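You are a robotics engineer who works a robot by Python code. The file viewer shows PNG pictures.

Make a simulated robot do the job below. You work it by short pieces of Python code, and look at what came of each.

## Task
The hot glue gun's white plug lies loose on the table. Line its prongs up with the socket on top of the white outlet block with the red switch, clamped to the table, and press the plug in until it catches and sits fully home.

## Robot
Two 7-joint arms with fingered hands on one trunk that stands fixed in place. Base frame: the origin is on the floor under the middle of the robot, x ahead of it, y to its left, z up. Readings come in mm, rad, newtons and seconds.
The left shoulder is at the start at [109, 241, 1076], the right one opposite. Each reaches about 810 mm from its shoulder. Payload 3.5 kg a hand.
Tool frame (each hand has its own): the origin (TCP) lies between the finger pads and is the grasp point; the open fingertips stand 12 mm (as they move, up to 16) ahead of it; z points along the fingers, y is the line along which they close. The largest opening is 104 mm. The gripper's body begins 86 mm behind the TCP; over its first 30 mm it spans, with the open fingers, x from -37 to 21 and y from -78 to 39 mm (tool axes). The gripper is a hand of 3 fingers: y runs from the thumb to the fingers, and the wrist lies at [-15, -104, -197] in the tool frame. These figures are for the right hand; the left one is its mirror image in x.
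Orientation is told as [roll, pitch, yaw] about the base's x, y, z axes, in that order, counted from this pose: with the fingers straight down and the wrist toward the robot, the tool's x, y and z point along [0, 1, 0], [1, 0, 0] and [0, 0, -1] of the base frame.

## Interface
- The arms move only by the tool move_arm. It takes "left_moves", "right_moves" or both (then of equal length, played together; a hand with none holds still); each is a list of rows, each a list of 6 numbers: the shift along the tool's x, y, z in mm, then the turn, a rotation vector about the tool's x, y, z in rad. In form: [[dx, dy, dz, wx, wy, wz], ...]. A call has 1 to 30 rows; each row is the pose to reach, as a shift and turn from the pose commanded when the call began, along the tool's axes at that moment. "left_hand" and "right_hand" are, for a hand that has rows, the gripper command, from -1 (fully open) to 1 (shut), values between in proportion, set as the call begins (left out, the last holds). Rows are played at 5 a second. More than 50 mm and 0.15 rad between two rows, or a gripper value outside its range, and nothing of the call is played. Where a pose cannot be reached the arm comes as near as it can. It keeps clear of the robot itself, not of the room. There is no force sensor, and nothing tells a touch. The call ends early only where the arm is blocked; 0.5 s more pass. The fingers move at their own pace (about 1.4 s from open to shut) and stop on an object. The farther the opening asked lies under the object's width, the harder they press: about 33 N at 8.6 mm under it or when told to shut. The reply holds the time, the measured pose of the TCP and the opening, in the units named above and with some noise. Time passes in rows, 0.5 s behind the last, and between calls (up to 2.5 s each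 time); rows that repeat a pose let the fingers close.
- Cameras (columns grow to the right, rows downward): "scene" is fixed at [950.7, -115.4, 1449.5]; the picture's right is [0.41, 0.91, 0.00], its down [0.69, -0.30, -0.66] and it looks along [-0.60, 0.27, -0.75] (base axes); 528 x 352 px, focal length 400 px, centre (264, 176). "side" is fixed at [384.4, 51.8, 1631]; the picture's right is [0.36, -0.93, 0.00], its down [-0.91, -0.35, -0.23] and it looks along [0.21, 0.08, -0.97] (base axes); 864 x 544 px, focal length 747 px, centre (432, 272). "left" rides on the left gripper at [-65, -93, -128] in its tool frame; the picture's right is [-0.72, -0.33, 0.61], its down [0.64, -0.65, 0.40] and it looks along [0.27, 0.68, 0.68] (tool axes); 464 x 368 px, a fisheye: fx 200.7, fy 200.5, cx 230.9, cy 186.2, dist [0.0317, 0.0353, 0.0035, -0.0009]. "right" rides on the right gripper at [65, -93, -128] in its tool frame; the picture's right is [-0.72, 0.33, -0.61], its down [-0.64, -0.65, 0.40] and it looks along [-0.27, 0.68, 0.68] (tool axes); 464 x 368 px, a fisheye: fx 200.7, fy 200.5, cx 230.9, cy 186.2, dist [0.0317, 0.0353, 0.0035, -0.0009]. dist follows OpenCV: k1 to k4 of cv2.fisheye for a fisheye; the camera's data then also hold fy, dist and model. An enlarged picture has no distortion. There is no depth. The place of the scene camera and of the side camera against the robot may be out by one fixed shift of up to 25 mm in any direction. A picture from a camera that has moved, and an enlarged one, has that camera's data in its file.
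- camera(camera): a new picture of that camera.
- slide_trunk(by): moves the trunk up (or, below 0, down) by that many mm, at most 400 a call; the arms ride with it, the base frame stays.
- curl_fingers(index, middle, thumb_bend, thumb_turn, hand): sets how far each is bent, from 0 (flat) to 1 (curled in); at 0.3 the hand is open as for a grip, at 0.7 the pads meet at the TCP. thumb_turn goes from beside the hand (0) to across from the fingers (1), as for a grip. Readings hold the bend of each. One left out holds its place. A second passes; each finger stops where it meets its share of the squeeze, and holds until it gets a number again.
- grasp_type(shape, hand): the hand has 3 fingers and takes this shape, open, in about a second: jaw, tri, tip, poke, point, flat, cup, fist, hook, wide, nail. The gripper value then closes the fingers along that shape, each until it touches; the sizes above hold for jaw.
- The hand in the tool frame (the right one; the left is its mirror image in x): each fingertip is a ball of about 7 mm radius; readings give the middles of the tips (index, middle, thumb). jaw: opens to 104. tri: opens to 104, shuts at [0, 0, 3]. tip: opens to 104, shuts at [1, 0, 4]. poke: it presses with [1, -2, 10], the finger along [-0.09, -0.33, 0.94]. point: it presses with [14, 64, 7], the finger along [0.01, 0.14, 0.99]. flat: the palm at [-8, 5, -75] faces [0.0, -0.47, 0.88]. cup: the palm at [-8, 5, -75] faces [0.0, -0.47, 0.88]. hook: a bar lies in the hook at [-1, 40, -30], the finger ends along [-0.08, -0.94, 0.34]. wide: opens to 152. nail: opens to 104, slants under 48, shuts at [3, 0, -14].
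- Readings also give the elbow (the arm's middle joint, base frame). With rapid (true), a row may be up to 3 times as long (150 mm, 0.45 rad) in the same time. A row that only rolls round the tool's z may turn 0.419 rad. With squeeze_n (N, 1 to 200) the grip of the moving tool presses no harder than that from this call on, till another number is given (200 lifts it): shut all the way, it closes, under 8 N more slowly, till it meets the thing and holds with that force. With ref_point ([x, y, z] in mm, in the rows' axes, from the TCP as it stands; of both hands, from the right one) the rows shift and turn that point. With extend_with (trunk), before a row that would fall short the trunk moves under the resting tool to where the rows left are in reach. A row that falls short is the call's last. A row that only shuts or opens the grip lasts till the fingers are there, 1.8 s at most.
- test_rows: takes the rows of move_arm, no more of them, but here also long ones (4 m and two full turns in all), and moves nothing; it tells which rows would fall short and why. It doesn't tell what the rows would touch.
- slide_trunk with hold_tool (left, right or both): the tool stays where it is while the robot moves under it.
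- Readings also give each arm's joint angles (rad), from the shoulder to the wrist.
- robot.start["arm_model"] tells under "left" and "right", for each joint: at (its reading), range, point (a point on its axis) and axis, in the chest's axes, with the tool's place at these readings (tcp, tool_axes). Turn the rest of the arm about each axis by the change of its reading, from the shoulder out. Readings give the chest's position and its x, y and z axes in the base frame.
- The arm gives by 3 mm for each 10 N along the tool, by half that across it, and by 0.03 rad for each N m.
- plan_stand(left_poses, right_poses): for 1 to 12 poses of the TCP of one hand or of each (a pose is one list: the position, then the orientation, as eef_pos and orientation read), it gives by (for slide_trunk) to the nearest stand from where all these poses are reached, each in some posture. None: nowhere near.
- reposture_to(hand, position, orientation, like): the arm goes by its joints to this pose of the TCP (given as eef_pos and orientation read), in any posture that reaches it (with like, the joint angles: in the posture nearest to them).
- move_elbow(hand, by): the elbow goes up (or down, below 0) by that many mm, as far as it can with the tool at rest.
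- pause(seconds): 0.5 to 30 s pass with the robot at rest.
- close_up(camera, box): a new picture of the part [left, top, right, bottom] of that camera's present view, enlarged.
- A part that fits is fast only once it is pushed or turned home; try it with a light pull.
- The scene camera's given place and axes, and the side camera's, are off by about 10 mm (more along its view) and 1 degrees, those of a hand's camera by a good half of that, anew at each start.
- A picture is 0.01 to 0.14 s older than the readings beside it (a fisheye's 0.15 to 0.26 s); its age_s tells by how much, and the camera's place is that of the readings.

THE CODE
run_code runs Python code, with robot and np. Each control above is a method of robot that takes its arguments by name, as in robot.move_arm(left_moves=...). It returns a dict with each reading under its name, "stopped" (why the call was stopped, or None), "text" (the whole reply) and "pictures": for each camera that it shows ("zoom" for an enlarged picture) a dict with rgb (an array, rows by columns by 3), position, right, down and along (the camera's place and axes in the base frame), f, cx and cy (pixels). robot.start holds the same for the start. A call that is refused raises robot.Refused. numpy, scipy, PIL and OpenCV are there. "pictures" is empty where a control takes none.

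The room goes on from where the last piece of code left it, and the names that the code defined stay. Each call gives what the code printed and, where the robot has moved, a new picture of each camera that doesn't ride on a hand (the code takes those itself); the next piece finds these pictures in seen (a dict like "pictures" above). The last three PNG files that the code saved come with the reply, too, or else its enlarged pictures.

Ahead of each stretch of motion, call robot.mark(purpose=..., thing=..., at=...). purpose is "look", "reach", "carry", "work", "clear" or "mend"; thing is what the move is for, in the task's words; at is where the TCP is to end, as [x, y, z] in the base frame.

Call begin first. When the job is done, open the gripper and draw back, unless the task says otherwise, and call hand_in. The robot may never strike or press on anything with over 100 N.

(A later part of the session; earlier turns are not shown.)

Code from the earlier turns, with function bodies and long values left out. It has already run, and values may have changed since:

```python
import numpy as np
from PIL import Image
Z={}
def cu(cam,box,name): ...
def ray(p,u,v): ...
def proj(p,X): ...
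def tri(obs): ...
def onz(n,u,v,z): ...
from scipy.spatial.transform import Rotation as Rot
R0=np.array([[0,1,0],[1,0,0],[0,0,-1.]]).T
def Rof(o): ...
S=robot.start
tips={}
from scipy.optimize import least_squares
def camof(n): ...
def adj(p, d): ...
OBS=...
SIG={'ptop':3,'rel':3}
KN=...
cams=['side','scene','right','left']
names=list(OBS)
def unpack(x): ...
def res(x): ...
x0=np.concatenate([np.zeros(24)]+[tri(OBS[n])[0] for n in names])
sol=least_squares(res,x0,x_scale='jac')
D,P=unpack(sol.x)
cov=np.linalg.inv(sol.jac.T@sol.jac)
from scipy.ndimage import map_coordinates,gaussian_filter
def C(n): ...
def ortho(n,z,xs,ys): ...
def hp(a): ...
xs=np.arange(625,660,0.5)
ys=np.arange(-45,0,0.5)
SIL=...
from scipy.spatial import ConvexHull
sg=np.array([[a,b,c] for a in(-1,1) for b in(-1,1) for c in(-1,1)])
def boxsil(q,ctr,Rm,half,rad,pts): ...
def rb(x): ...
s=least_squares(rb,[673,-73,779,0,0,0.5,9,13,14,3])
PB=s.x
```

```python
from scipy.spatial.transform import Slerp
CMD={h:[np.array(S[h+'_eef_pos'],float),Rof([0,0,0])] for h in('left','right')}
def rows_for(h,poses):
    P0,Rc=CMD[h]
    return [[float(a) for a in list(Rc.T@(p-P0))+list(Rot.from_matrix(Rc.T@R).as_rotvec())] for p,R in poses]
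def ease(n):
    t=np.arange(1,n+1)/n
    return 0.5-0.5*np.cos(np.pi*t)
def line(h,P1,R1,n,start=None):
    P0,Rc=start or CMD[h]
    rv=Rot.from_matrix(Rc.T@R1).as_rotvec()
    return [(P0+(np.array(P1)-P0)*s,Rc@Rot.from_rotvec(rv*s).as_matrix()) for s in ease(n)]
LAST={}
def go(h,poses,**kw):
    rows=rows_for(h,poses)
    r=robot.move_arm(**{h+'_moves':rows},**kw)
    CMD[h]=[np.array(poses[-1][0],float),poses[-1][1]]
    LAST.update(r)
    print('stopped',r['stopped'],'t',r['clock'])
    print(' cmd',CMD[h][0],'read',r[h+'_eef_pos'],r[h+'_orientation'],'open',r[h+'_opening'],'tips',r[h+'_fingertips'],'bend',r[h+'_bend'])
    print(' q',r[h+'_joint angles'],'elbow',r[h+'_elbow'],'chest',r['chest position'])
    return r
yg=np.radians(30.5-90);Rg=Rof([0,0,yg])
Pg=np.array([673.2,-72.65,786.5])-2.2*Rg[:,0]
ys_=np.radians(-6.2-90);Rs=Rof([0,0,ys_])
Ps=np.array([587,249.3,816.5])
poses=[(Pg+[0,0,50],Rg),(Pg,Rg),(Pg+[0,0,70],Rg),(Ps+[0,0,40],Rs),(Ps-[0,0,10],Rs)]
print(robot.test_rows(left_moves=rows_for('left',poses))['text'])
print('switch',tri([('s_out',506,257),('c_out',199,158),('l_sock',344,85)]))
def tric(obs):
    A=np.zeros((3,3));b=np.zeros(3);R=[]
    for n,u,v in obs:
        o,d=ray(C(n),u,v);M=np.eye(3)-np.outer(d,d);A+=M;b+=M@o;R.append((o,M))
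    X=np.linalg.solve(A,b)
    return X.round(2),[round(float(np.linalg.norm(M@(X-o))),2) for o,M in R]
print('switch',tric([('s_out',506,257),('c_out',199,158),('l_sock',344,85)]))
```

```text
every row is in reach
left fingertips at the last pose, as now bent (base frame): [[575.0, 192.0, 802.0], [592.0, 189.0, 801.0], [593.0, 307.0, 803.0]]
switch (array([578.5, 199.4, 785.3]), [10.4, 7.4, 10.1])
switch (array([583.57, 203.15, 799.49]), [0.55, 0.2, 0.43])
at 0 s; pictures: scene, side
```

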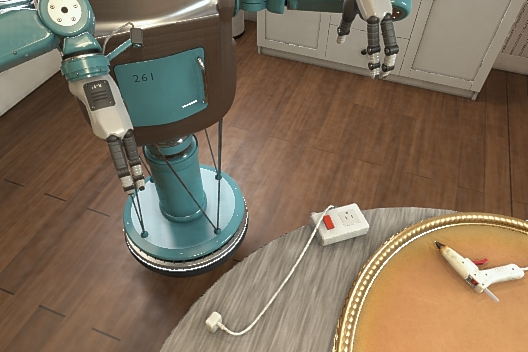

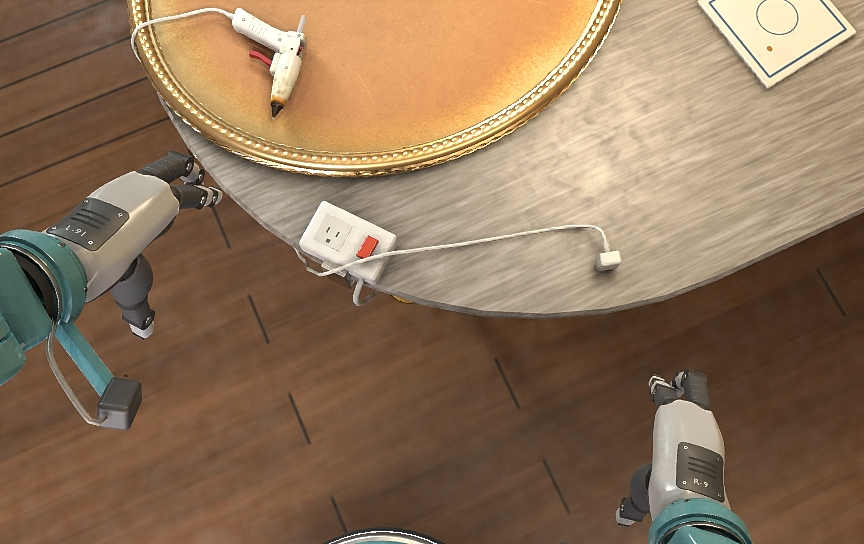

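```python
def bez(h,ctrl,R1,n,rot_end=0.9):
    P0,Rc=CMD[h];pts=np.array([P0]+list(ctrl),float)
    from math import comb
    m=len(pts)-1;tt=np.linspace(0,1,400)
    B=sum(comb(m,i)*np.outer(tt**i*(1-tt)**(m-i),pts[i]) for i in range(m+1))
    L=np.r_[0,np.cumsum(np.linalg.norm(np.diff(B,axis=0),axis=1))];L/=L[-1]
    rv=Rot.from_matrix(Rc.T@R1).as_rotvec();out=[]
    for s in ease(n):
        p=np.array([np.interp(s,L,B[:,k]) for k in range(3)])
        out.append((p,Rc@Rot.from_rotvec(rv*min(1,s/rot_end)).as_matrix()))
    return out
Pp=Pg+[0,0,32]
poses=bez('left',[[600,120,1000],Pp+[0,0,110],Pp],Rg,19,0.95)
print(np.linalg.norm(np.diff([CMD['left'][0]]+[p for p,_ in poses],axis=0),axis=1).max())
robot.mark(purpose='reach',thing="hot glue gun's white plug",at=[float(a) for a in Pg])
r=go('left',poses,left_hand=0.0)
def cuX(cam,X,half,name,ref=None):
    # enlarged picture round a base-frame point
    if cam in('side','scene'): p=adj(S['pictures'][cam],D[cam])
    else: p=adj(robot.camera(camera=cam)['pictures'][cam],D[cam])
    v=np.array(X)-p['position'];x,y,z=v@p['right'],v@p['down'],v@p['along']
    if cam in('side','scene'): u,w=p['cx']+p['f']*x/z,p['cy']+p['f']*y/z
    else:
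        rr=np.hypot(x,y);th=np.arctan2(rr,z);k=p['dist'];td=th*(1+k[0]*th**2+k[1]*th**4+k[2]*th**6+k[3]*th**8)
        u,w=p['cx']+p['f']*td*x/rr,p['cy']+p['fy']*td*y/rr
    hp_=half*p['f']/np.linalg.norm(v)
    box=[int(round(a)) for a in(u-hp_,w-hp_,u+hp_,w+hp_)]
    r=robot.close_up(camera=cam,box=box);q=r['pictures']['zoom'];Z[name]=q
    q['read']={k:r[k] for k in r if k.endswith(('eef_pos','orientation','fingertips','opening'))}
    Image.fromarray(q['rgb']).save(name+'.png');return q
cuX('left',[673,-73,800],55,'l_pre')
cuX('scene',[673,-73,800],55,'c_pre')
cuX('right',[673,-73,800],55,'r_pre')
print(Z['l_pre']['read'])
```

```text
43.11970601086775
stopped None t 4.3
 cmd [671.304 -73.767 818.5  ] read [671.5, -74.5, 816.5] [-0.001, -0.003, -1.033] open 51.8 tips [[-5.7, 32.8, 4.1], [10.5, 33.9, 3.6], [0.2, -34.1, 2.1]] bend [0.5, 0.51, 0.5, 1.0]
 q [1.618, -0.099, -1.304, 0.634, 1.463, -0.963, -0.408] elbow [401.8, 184.9, 1021.7] chest [89.9, 0.5, 1081.4]
{}
at 4 s; pictures: scene, side, l_pre.png, c_pre.png, r_pre.png
```

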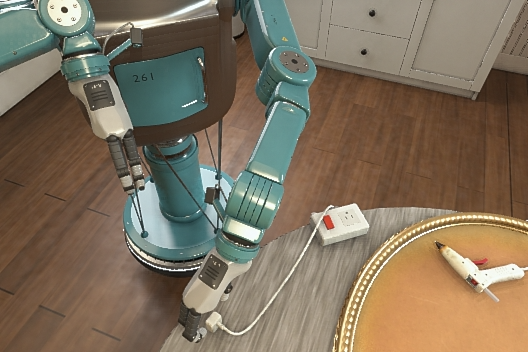

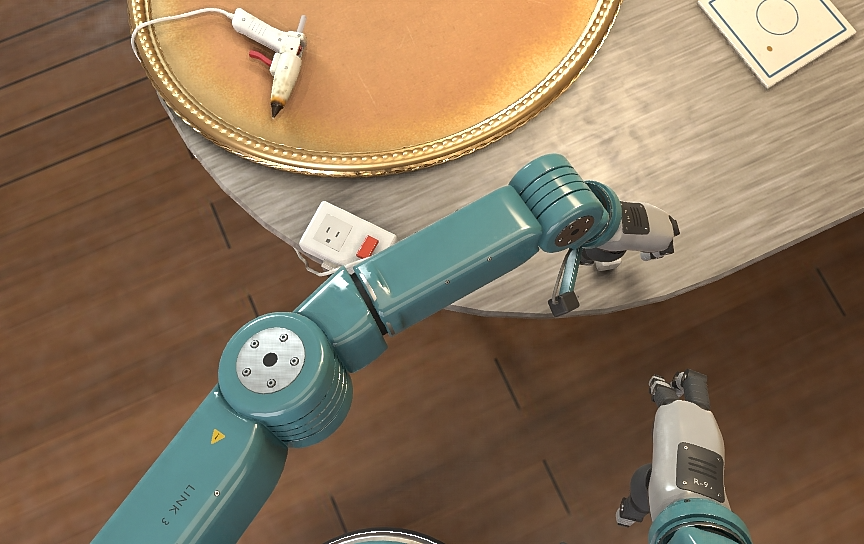

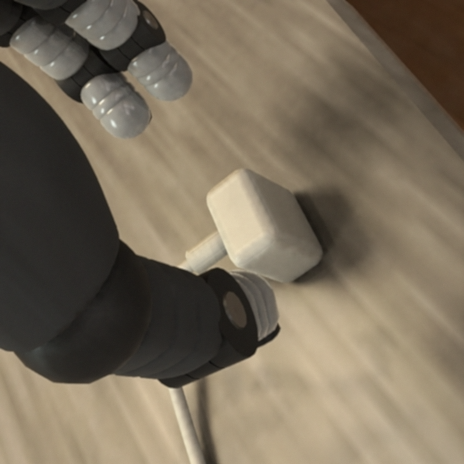

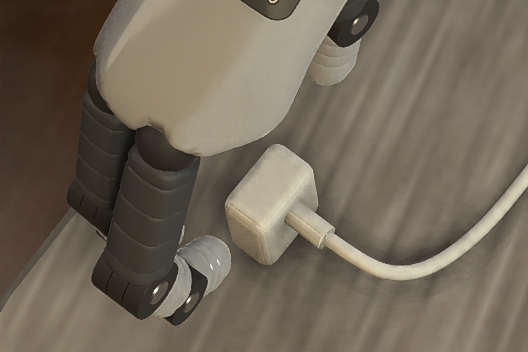

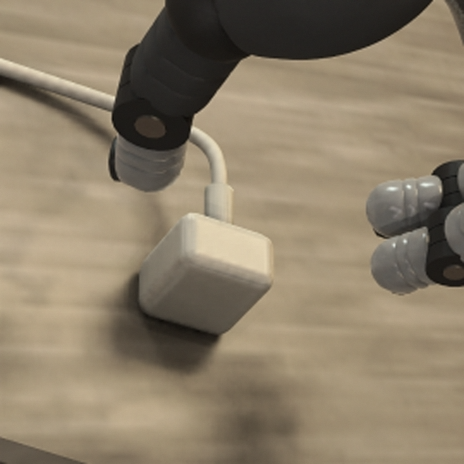

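```python
from PIL import ImageDraw
def tipsW(r,h='left'):
    return np.array(r[h+'_eef_pos'])+np.array(r[h+'_fingertips'])@Rof(r[h+'_orientation']).T
def overlay(n,balls=(),boxes=(),pts=(),segs=(),sc=2):
    q=C(n);im=Image.fromarray(q['rgb']).resize((q['rgb'].shape[1]*sc,q['rgb'].shape[0]*sc),Image.LANCZOS);d=ImageDraw.Draw(im)
    f=lambda X:(proj(q,X)[0]+0.0)*sc
    for X in balls:
        u,v=f(X);rr=7*q['f']/((X-q['position'])@q['along'])*sc;d.ellipse([u-rr,v-rr,u+rr,v+rr],outline='red')
    for c,Rm,half in boxes:
        cs=c+(sg*half)@Rm.T
        for i in range(8):
            for j in range(i):
                if (sg[i]!=sg[j]).sum()==1: d.line([tuple(f(cs[i])),tuple(f(cs[j]))],fill='lime')
    for X in pts:
        u,v=f(X);d.line([u-5,v,u+5,v],fill='blue');d.line([u,v-5,u,v+5],fill='blue')
    for a,b in segs: d.line([tuple(f(a)),tuple(f(b))],fill='magenta')
    im.save('o_'+n+'.png')
rpre=dict(LAST);T=tipsW(rpre)
for n in('l_pre','c_pre','r_pre'):
    overlay(n,T,[(PB[:3],Rot.from_euler('xyz',PB[3:6]).as_matrix(),PB[6:9])])
print(T,Z['l_pre']['position'])
```

```text
[[ 683.409 -105.602  812.504]
 [ 697.885  -98.247  812.991]
 [ 654.206  -45.118  814.298]] [569.3 -28.8 944.6]
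at 4 s; pictures: o_l_pre.png, o_c_pre.png, o_r_pre.png
```

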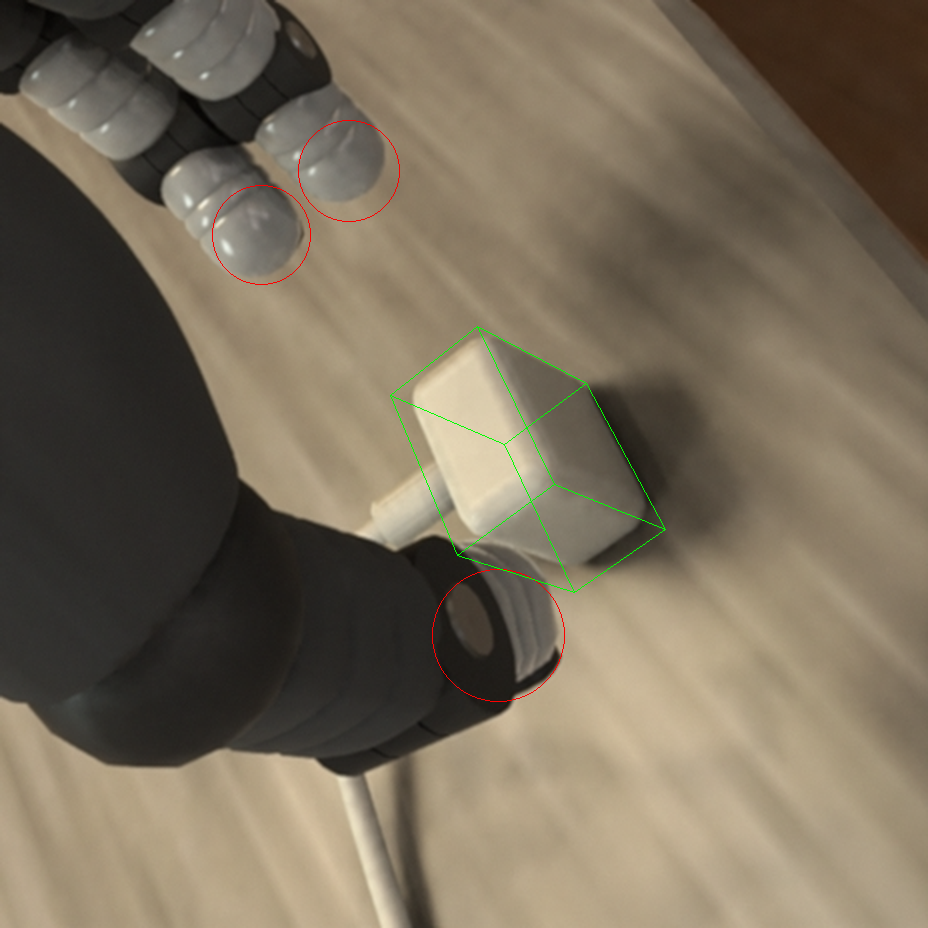

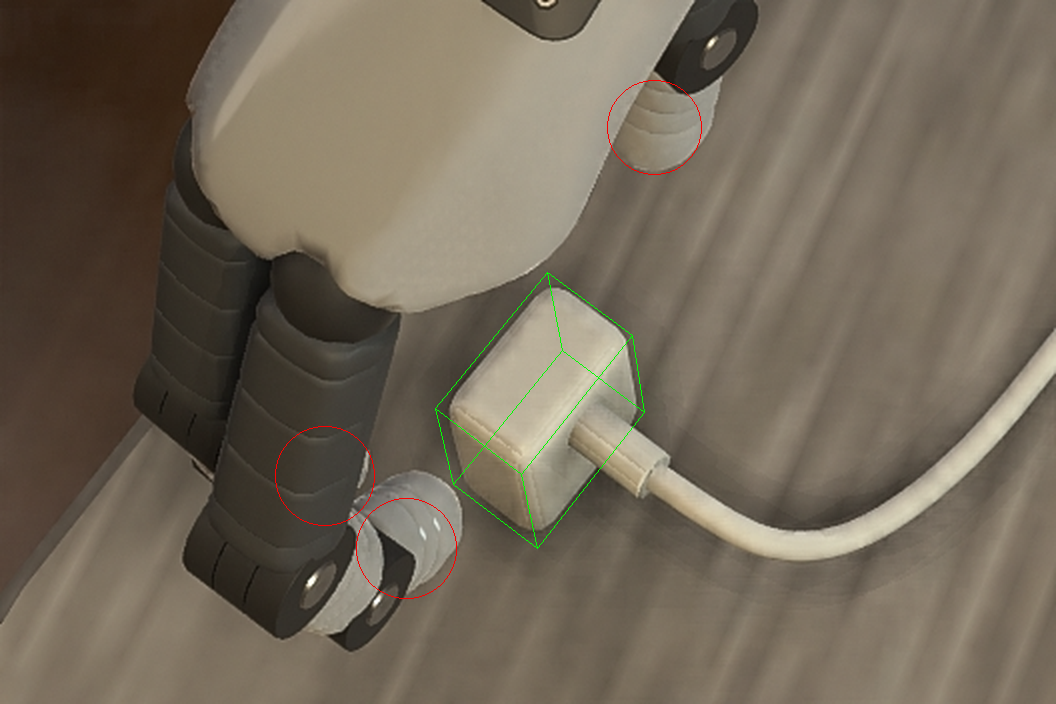

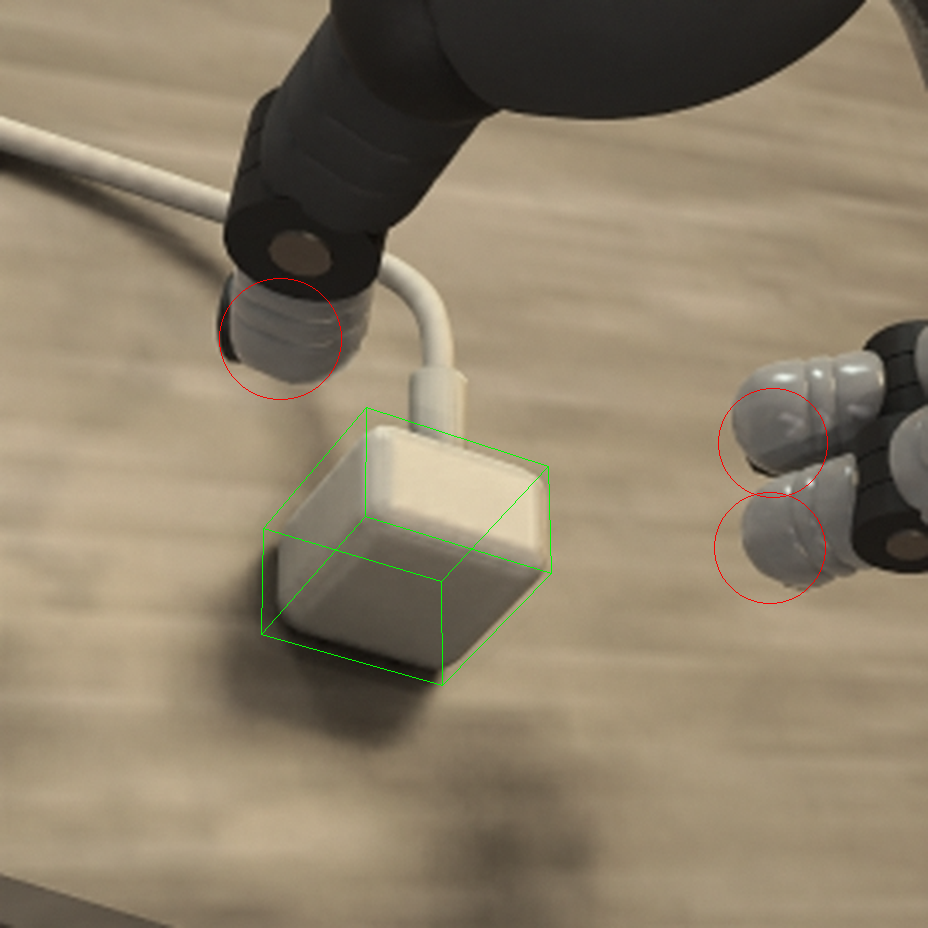

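```python
print(tric([('c_pre',208,257.5),('r_pre',392,208)]),T[1])
print(tric([('c_pre',332,61),('r_pre',147.5,161)]),T[2])
KN+=[('c_pre',T[1],(208,257.5)),('r_pre',T[1],(392,208)),('l_pre',T[1],(129,114)),('c_pre',T[2],(332,61)),('r_pre',T[2],(147.5,161)),('r_pre',T[0],(398,265)),('l_pre',T[0],(169,77.5))]
OBS['ptop'].append(('l_pre',241,217))
sol=least_squares(res,sol.x,x_scale='jac');D,P=unpack(sol.x)
print(sol.cost,D,P['ptop'],P['b1'],P['b2'])
s=least_squares(rb,PB);PB=s.x;print(PB,np.degrees(PB[3:6]),s.fun.std())
Rr=Rof(rpre['left_orientation']);print('plug centre in tool',Rr.T@(PB[:3]-rpre['left_eef_pos']))
```

```text
(array([696.44, -96.16, 819.09]), [0.45, 0.45]) [697.885 -98.247 812.991]
(array([655.21, -44.48, 817.07]), [0.66, 0.66]) [654.206 -45.118 814.298]
20.02421822194608 {'side': array([ -0.366, -15.087, -20.814,  -0.001,   0.007,   0.013]), 'scene': array([ 9.918, -3.381, -5.642,  0.008,  0.003, -0.   ]), 'right': array([ 0.136, -3.23 ,  0.951, -0.003, -0.001,  0.014]), 'left': array([-0.875, -0.275, -4.275, -0.01 , -0.005, -0.01 ])} [672.942 -73.141 789.362] [587.394 256.412 791.194] [586.038 243.846 791.176]
[673.277 -73.129 775.276  -0.005   0.012   0.534   8.317  12.865  14.913   3.777] [-0.297  0.684 30.573] 0.2352577373628629
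plug centre in tool [ 2.269 -0.39  41.221]
at 4 s; pictures: none, as the robot has not moved
```

```python
Pg2=CMD['left'][0]+[0,0,-33.5]
robot.mark(purpose='reach',thing="hot glue gun's white plug",at=[float(a) for a in Pg2])
r=go('left',line('left',Pg2,Rg,5))
r=go('left',[(Pg2,Rg)],left_hand=1.0)
rgr=dict(r)
cuX('left',[673,-73,780],45,'l_gr')
cuX('scene',[673,-73,780],55,'c_gr')
cuX('right',[673,-73,780],55,'r_gr');
```

```text
stopped None t 5.6
 cmd [671.304 -73.767 785.   ] read [671.1, -73.8, 783.1] [-0.001, -0.003, -1.033] open 51.8 tips [[-5.7, 32.8, 4.1], [10.5, 33.9, 3.6], [0.2, -34.1, 2.1]] bend [0.5, 0.51, 0.5, 1.0]
 q [1.583, -0.122, -1.37, 0.562, 1.531, -0.894, -0.469] elbow [395.8, 176.5, 1009.6] chest [89.8, 0.6, 1081.5]
stopped None t 7.5
 cmd [671.304 -73.767 785.   ] read [671.1, -73.8, 783.1] [-0.001, -0.001, -1.033] open 23.8 tips [[-6.3, 15.2, 4.4], [11.3, 16.2, 3.0], [-0.1, -19.1, 2.1]] bend [0.64, 0.64, 0.59, 1.0]
 q [1.583, -0.122, -1.37, 0.564, 1.531, -0.894, -0.468] elbow [395.8, 176.5, 1009.6] chest [89.8, 0.6, 1081.5]
at 8 s; pictures: scene, side, l_gr.png, c_gr.png, r_gr.png
```

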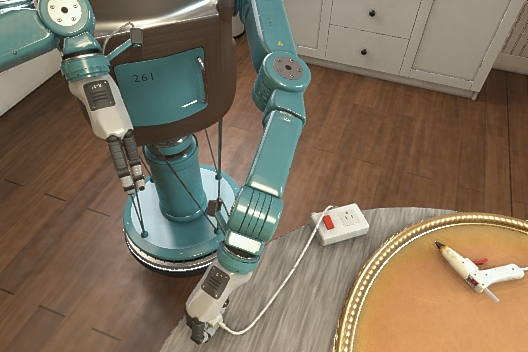

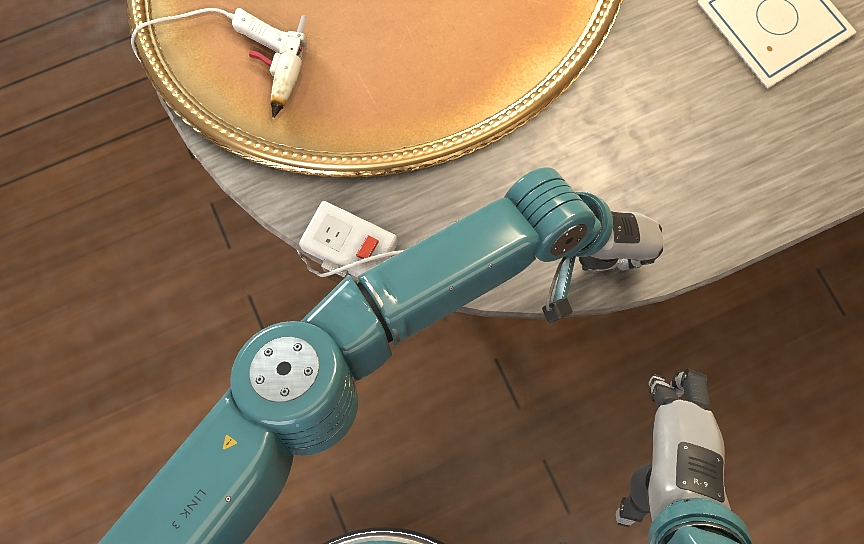

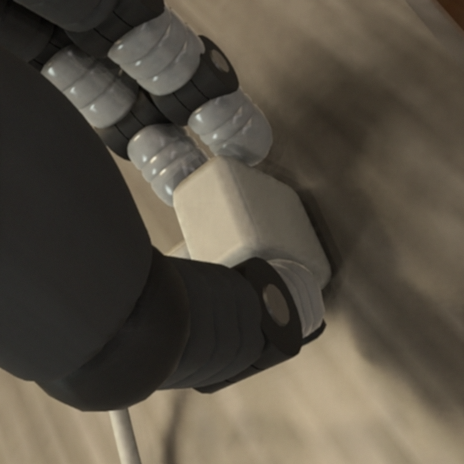

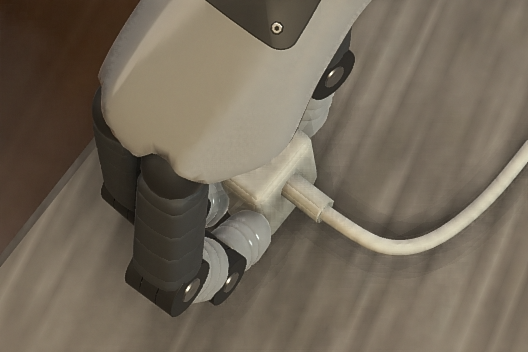

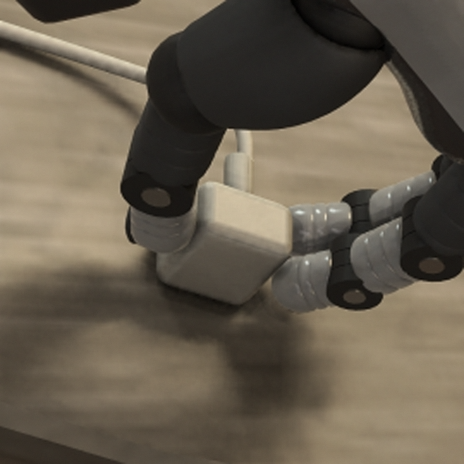

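```python
robot.mark(purpose='carry',thing="hot glue gun's white plug",at=[587,249,845])
r=go('left',line('left',Pg2+[0,0,75],Rg,7))
rl=dict(r)
cuX('left',[673,-73,845],45,'l_up')
cuX('scene',[673,-73,845],55,'c_up')
cuX('right',[673,-73,845],55,'r_up');
```

```text
stopped None t 9.4
 cmd [671.304 -73.767 860.   ] read [672.5, -72.9, 858.6] [0.001, -0.003, -1.033] open 18.6 tips [[-5.8, 12.6, 3.2], [10.3, 17.7, 4.2], [-0.4, -17.1, 2.4]] bend [0.67, 0.62, 0.61, 1.0]
 q [1.742, -0.068, -1.447, 0.684, 1.63, -0.972, -0.354] elbow [405.2, 191.9, 1053.4] chest [90.0, 0.7, 1080.9]
at 10 s; pictures: scene, side, l_up.png, c_up.png, r_up.png
```

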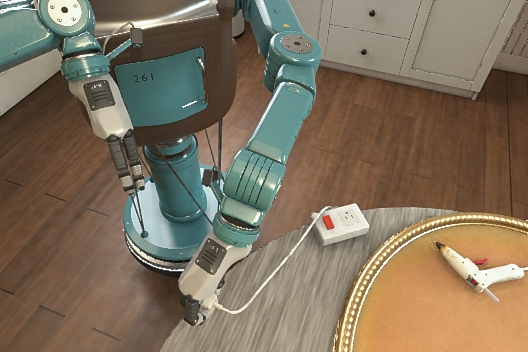

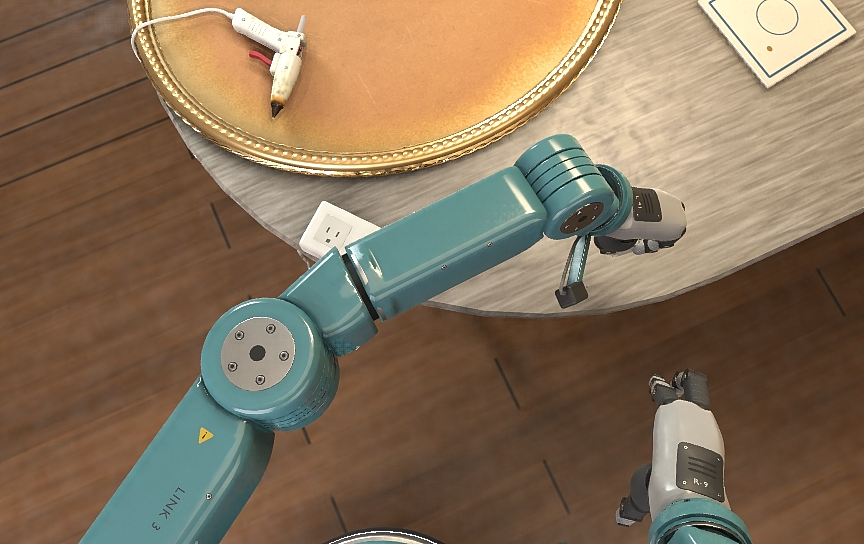

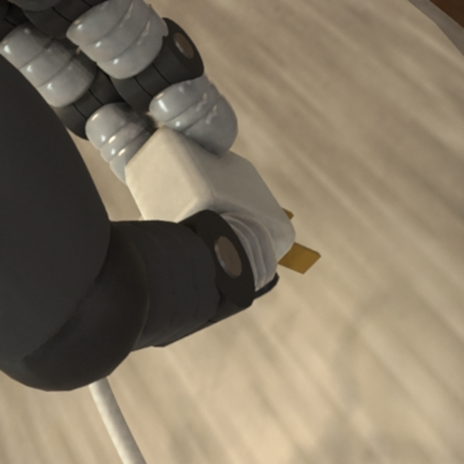

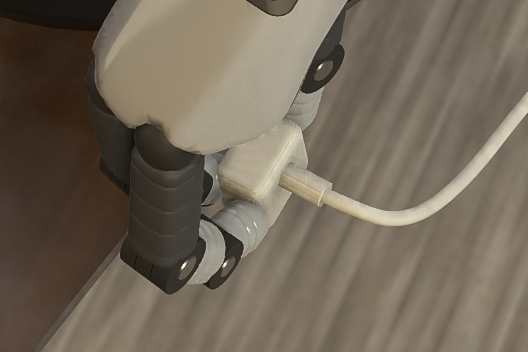

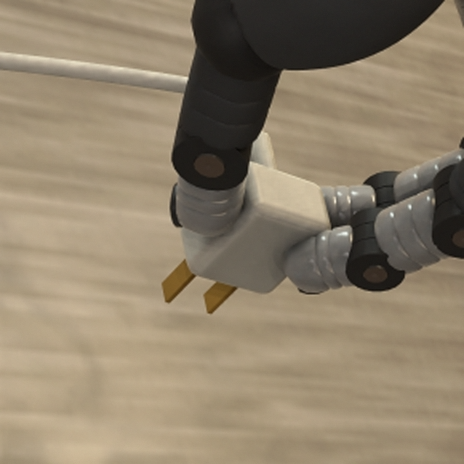

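```python
cuX('left',[673,-73,843],32,'l_up2')
cuX('scene',[673,-73,845],36,'c_up2')
cuX('right',[673,-73,843],32,'r_up2');
r=robot.camera(camera='left');print(r['text'])
```

```text
taken
at 10 s; pictures: l_up2.png, c_up2.png, r_up2.png
```

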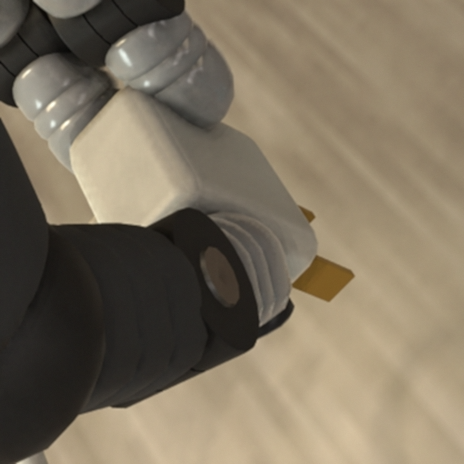

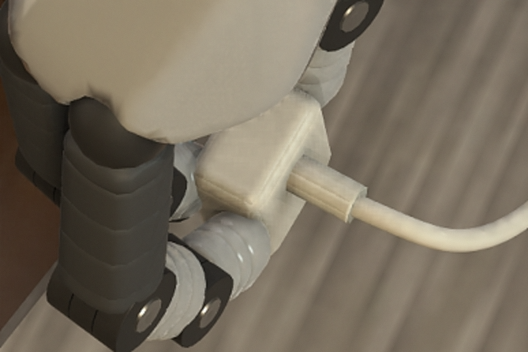

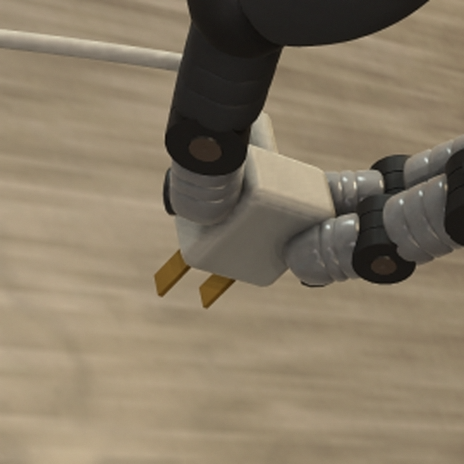

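```python
def crop(n,box,sc,name=None,grid=10):
    im=Image.fromarray(Z[n]['rgb']).crop(box).resize(((box[2]-box[0])*sc,(box[3]-box[1])*sc),Image.BICUBIC);d=ImageDraw.Draw(im)
    for u in range((box[0]//grid+1)*grid,box[2],grid):
        d.line([(u-box[0])*sc,0,(u-box[0])*sc,6],fill='red');d.text(((u-box[0])*sc+2,6),str(u),fill='red')
    for v in range((box[1]//grid+1)*grid,box[3],grid):
        d.line([0,(v-box[1])*sc,6,(v-box[1])*sc],fill='red');d.text((8,(v-box[1])*sc-4),str(v),fill='red')
    im.save(name or 'k_'+n+'.png')
crop('l_up2',(60,70,370,320),3,grid=20)
crop('r_up2',(140,100,350,320),4,grid=20)
crop('c_up2',(180,80,380,280),4,grid=20)
print([Z[n]['f'] for n in('l_up2','r_up2','c_up2')])
```

```text
[1272.8, 1730.9, 3277.7]
at 10 s; pictures: k_l_up2.png, k_r_up2.png, k_c_up2.png
```

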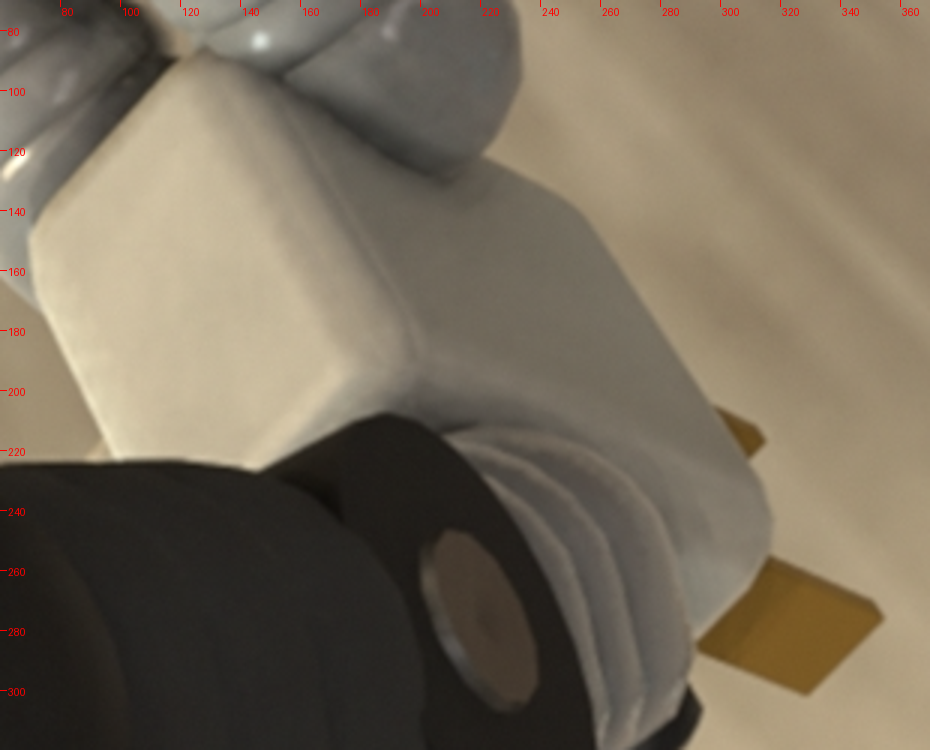

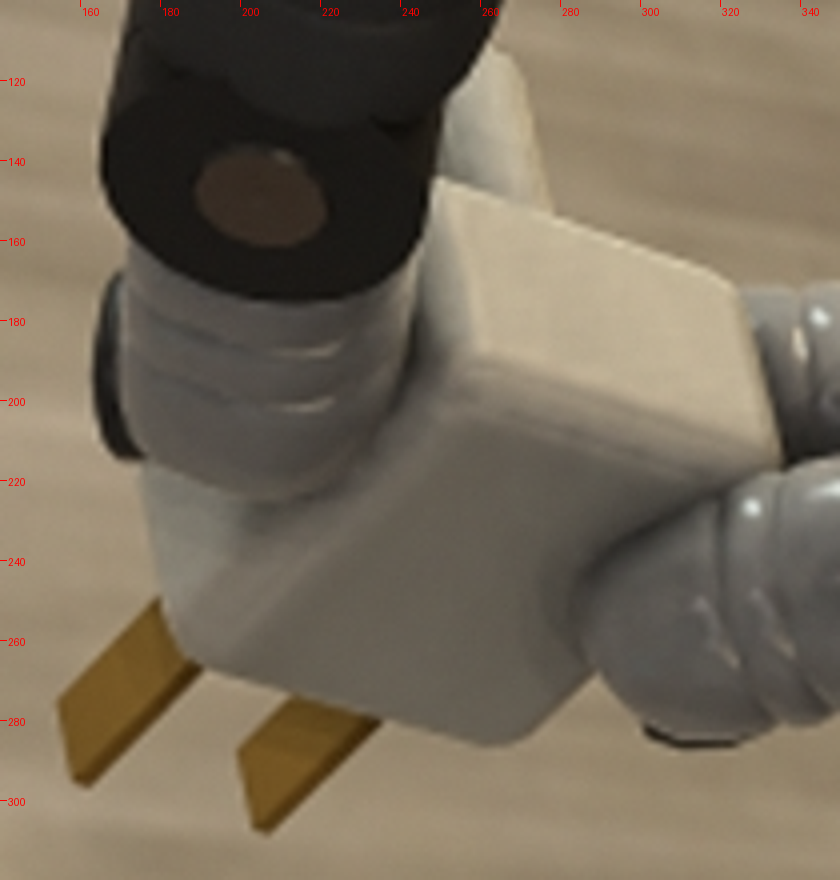

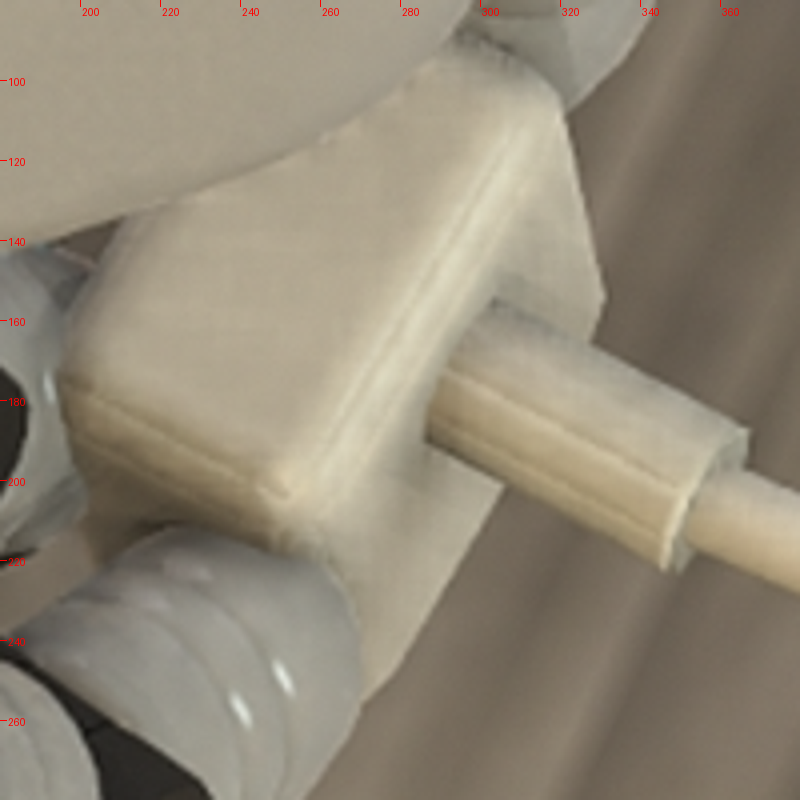

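```python
def kk(o,sc,pts): return [(o[0]+u/sc,o[1]+v/sc) for u,v in pts]
SILU={'l_up2':kk((60,70),3,[(105,440),(70,370),(40,300),(28,240),(100,145),(165,70),(500,163),(570,200),(640,297),(700,388),(772,520),(735,592)]),
'r_up2':kk((140,100),4,[(460,183),(560,216),(700,265),(738,295),(778,440),(145,510),(158,585),(190,655),(260,685),(420,728),(490,746),(560,705)]),
'c_up2':kk((180,80),4,[(572,160),(590,240),(605,295),(490,505),(440,592),(400,662),(60,370),(100,275),(75,470)])}
# blade corners: (image, blade sign y, x sign, thickness sign, u, v)
BL=[('l_up2',1,1,1,*kk((60,70),3,[(807,696)])[0]),('l_up2',1,-1,1,*kk((60,70),3,[(884,618)])[0]),('l_up2',1,-1,-1,*kk((60,70),3,[(874,601)])[0]),
    ('l_up2',-1,-1,1,*kk((60,70),3,[(766,440)])[0]),
    ('r_up2',1,1,1,*kk((140,100),4,[(56,704)])[0]),('r_up2',1,-1,1,*kk((140,100),4,[(72,782)])[0]),('r_up2',1,-1,-1,*kk((140,100),4,[(89,787)])[0]),
    ('r_up2',-1,1,1,*kk((140,100),4,[(236,750)])[0]),('r_up2',-1,-1,1,*kk((140,100),4,[(252,830)])[0]),('r_up2',-1,-1,-1,*kk((140,100),4,[(269,835)])[0])]
HALF=np.array([8.3,12.85,14.9]);RAD=3.7
def rp(x):
    c=x[:3];Rm=Rot.from_euler('xyz',x[3:6]).as_matrix();L,W,Tk,sp=x[6:10];r=[]
    off={'l_up2':x[10:13],'r_up2':np.zeros(3),'c_up2':x[13:16]}
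    for n,pts in SILU.items(): r+=[a/0.25 for a in boxsil(C(n),c+off[n],Rm,HALF,RAD,pts)]
    for n,sy,sx,st,u,v in BL:
        X=c+off[n]+Rm@[sx*W/2,sy*sp/2+st*Tk/2,-HALF[2]-L]
        q=C(n);r+=list((proj(q,X)[0]-[u,v])/0.7)
    r+=list(x[10:]/1.0)
    return np.array(r)
s=least_squares(rp,[673,-73,850,0,0,0.8,16,6.35,1.5,12.7,0,0,0,0,0,0]);print(s.x,np.degrees(s.x[3:6]),s.fun.std())
print(np.sqrt(np.diag(np.linalg.inv(s.jac.T@s.jac))))
PU=s.x;Rl=Rof(rl['left_orientation']);Rpl=Rot.from_euler('xyz',PU[3:6]).as_matrix()
print('centre in tool',Rl.T@(PU[:3]-rl['left_eef_pos']))
print('tips in plug frame',(tipsW(rl)-PU[:3])@Rpl)
print('tips in plug frame at grasp',(tipsW(rgr)-PB[:3])@Rot.from_euler('xyz',PB[3:6]).as_matrix())
for n in SILU: overlay(n,tipsW(rl),[(PU[:3],Rpl,HALF)]+[(PU[:3]+Rpl@[0,sy*PU[9]/2,-HALF[2]-PU[6]/2],Rpl,np.array([PU[7],PU[8],PU[6]])/2) for sy in(1,-1)])
```

```text
[674.084 -73.019 850.71    0.07    0.049   0.677  16.051   5.784   1.168  12.767   0.299  -0.979  -1.06   -0.989   0.411  -0.292] [ 4.035  2.799 38.766] 0.6020183121900832
[0.581 0.13  0.506 0.008 0.006 0.007 0.264 0.104 0.111 0.126 0.505 0.164 0.551 0.774 0.201 0.95 ]
centre in tool [1.292 0.89  7.894]
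tips in plug frame [[ -8.866 -10.273   5.03 ]
 [  6.403 -17.552   5.319]
 [  0.544  18.409   4.187]]
tips in plug frame at grasp [[ -8.496 -14.718   3.268]
 [  9.091 -15.651   4.857]
 [ -2.466  19.598   5.778]]
at 10 s; pictures: o_l_up2.png, o_r_up2.png, o_c_up2.png
```

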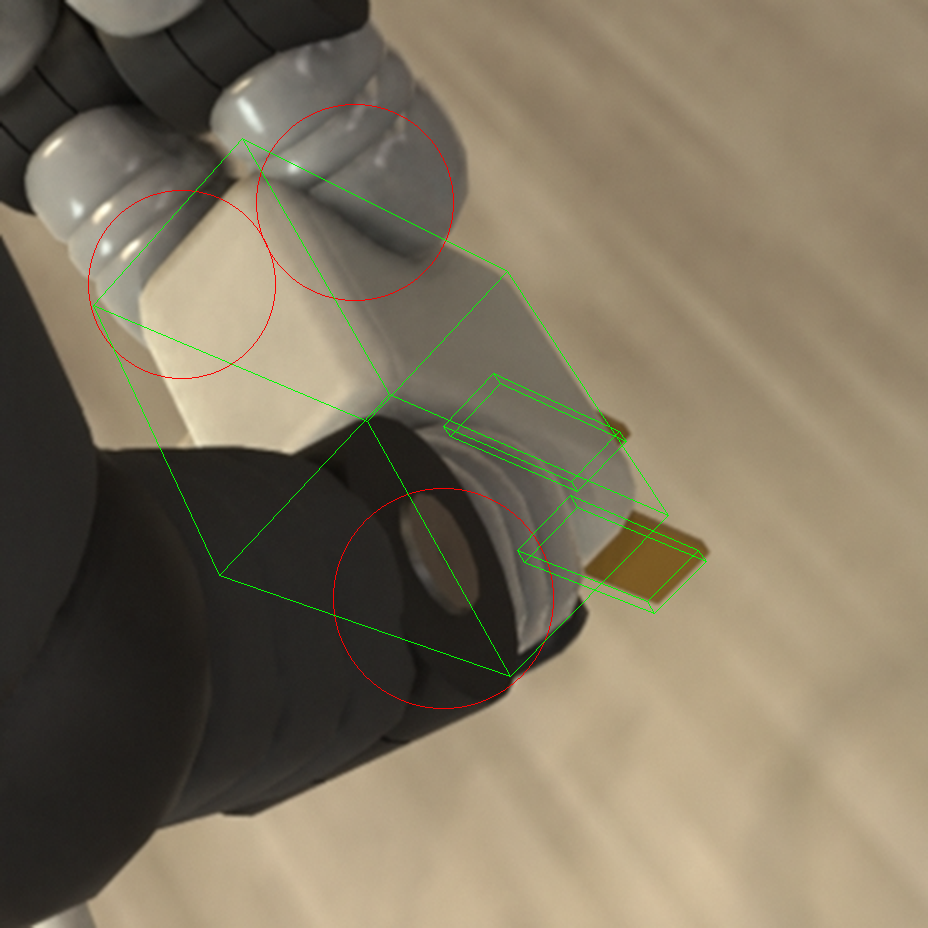

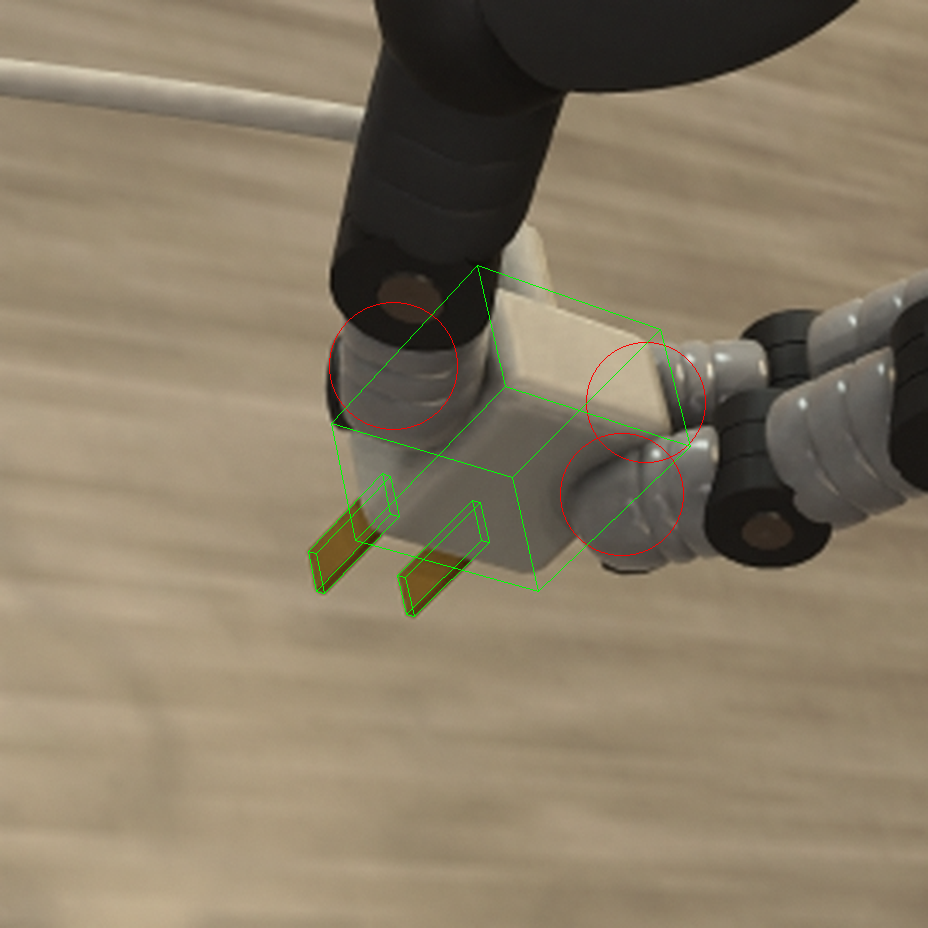

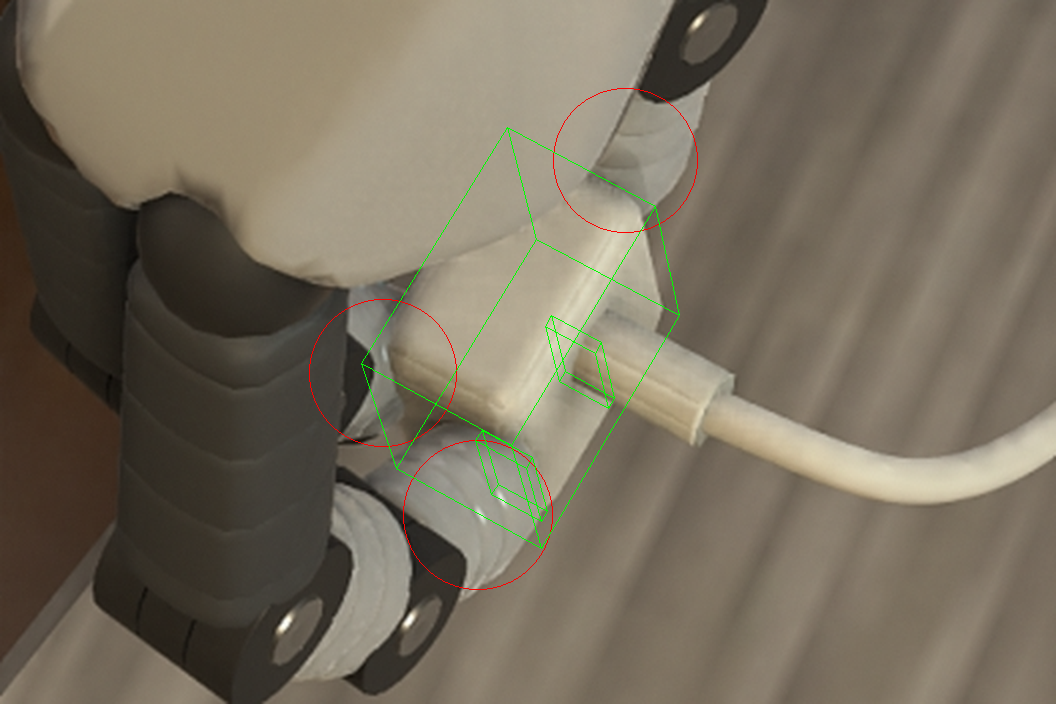

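```python
Rtp=Rl.T@Rpl                       # plug axes in the tool
ttip=Rl.T@(PU[:3]+Rpl@[0,0,-HALF[2]-PU[6]]-rl['left_eef_pos'])   # middle of the blade tips in the tool
SC=(P['b1']+P['b2'])/2
yawS=np.mean([np.arctan2(*(P['A']-P['D'])[1::-1]),np.arctan2(*(P['B']-P['C'])[1::-1]),np.arctan2(*(P['A']-P['B'])[1::-1])-np.pi/2,np.arctan2(*(P['D']-P['C'])[1::-1])-np.pi/2])
print(SC,np.degrees(yawS),ttip)
RS=Rot.from_euler('z',yawS).as_matrix()
Rh=RS@Rtp.T;Ph=SC+[0,0,15+1.5]-Rh@ttip
print(Ph,Rot.from_matrix(Rh@R0.T).as_euler('xyz'))
P0=CMD['left'][0]
poses=bez('left',[P0+[-10,60,25],Ph+[5,-25,55],Ph],Rh,20,0.9)
print(np.linalg.norm(np.diff([P0]+[p for p,_ in poses],axis=0),axis=1).max())
robot.mark(purpose='carry',thing="hot glue gun's white plug",at=[float(a) for a in Ph])
r=go('left',poses)
rh1=dict(r)
cuX('left',SC+[0,0,22],42,'l_h1')
cuX('scene',SC+[0,0,22],50,'c_h1')
cuX('right',SC+[0,0,22],45,'r_h1');
```

```text
[586.716 250.129 791.185] -6.21550402149457 [-0.533 -1.15  38.724]
[585.358 251.92  846.364] [ 0.059 -0.066 -1.818]
27.26955716101638
stopped None t 13.9
 cmd [585.358 251.92  846.364] read [585.5, 252.3, 844.7] [0.053, -0.067, -1.817] open 18.7 tips [[-7.0, 11.8, 2.6], [10.3, 17.7, 4.2], [-0.4, -16.6, 1.6]] bend [0.68, 0.63, 0.62, 1.0]
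 q [1.564, 0.74, -1.215, 1.094, 2.028, -1.536, -1.51] elbow [343.8, 422.7, 1022.8] chest [90.1, 0.6, 1080.7]
at 14 s; pictures: scene, side, l_h1.png, c_h1.png, r_h1.png
```

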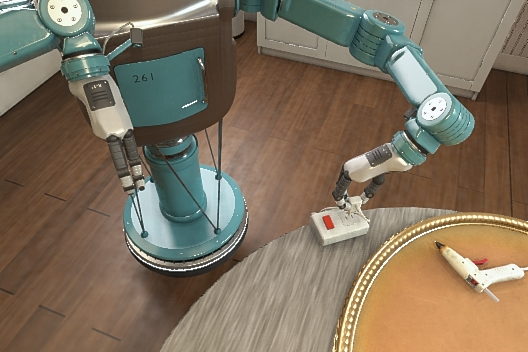

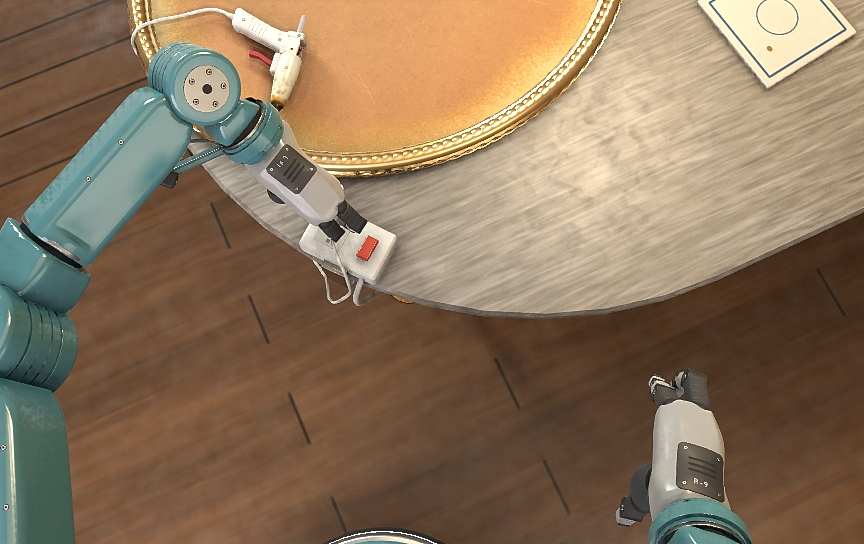

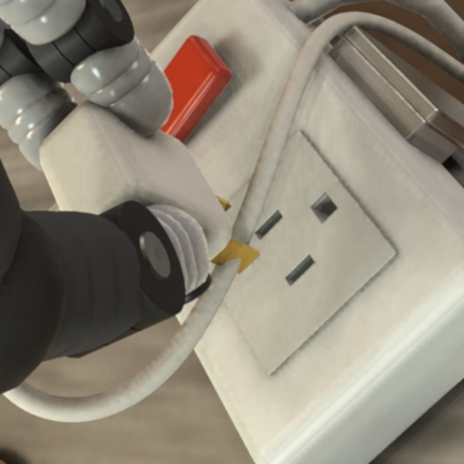

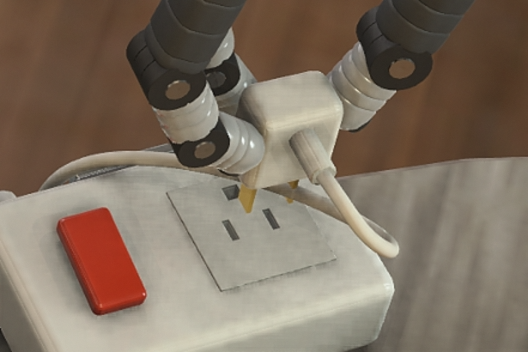

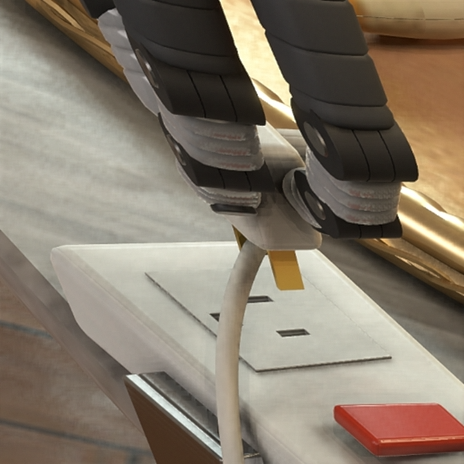

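```python
for c in ['left']:
    p=robot.camera(camera=c)['pictures'][c]
    Image.fromarray(p['rgb']).resize((928,736),Image.LANCZOS).save(c+'1.png')
cuX('right',[540,260,740],150,'r_cord')
cuX('side',[560,250,790],95,'s_cord');
```

```text
Traceback (most recent call last):
  File "code22", line 5, in <module>
    cuX('right',[540,260,740],150,'r_cord')
    ~~~^^^^^^^^^^^^^^^^^^^^^^^^^^^^^^^^^^^^
  File "code13", line 29, in cuX
    r=robot.close_up(camera=cam,box=box);q=r['pictures']['zoom'];Z[name]=q
Refused: -23 is not a number from 0 to 464
at 14 s; pictures: left1.png
```

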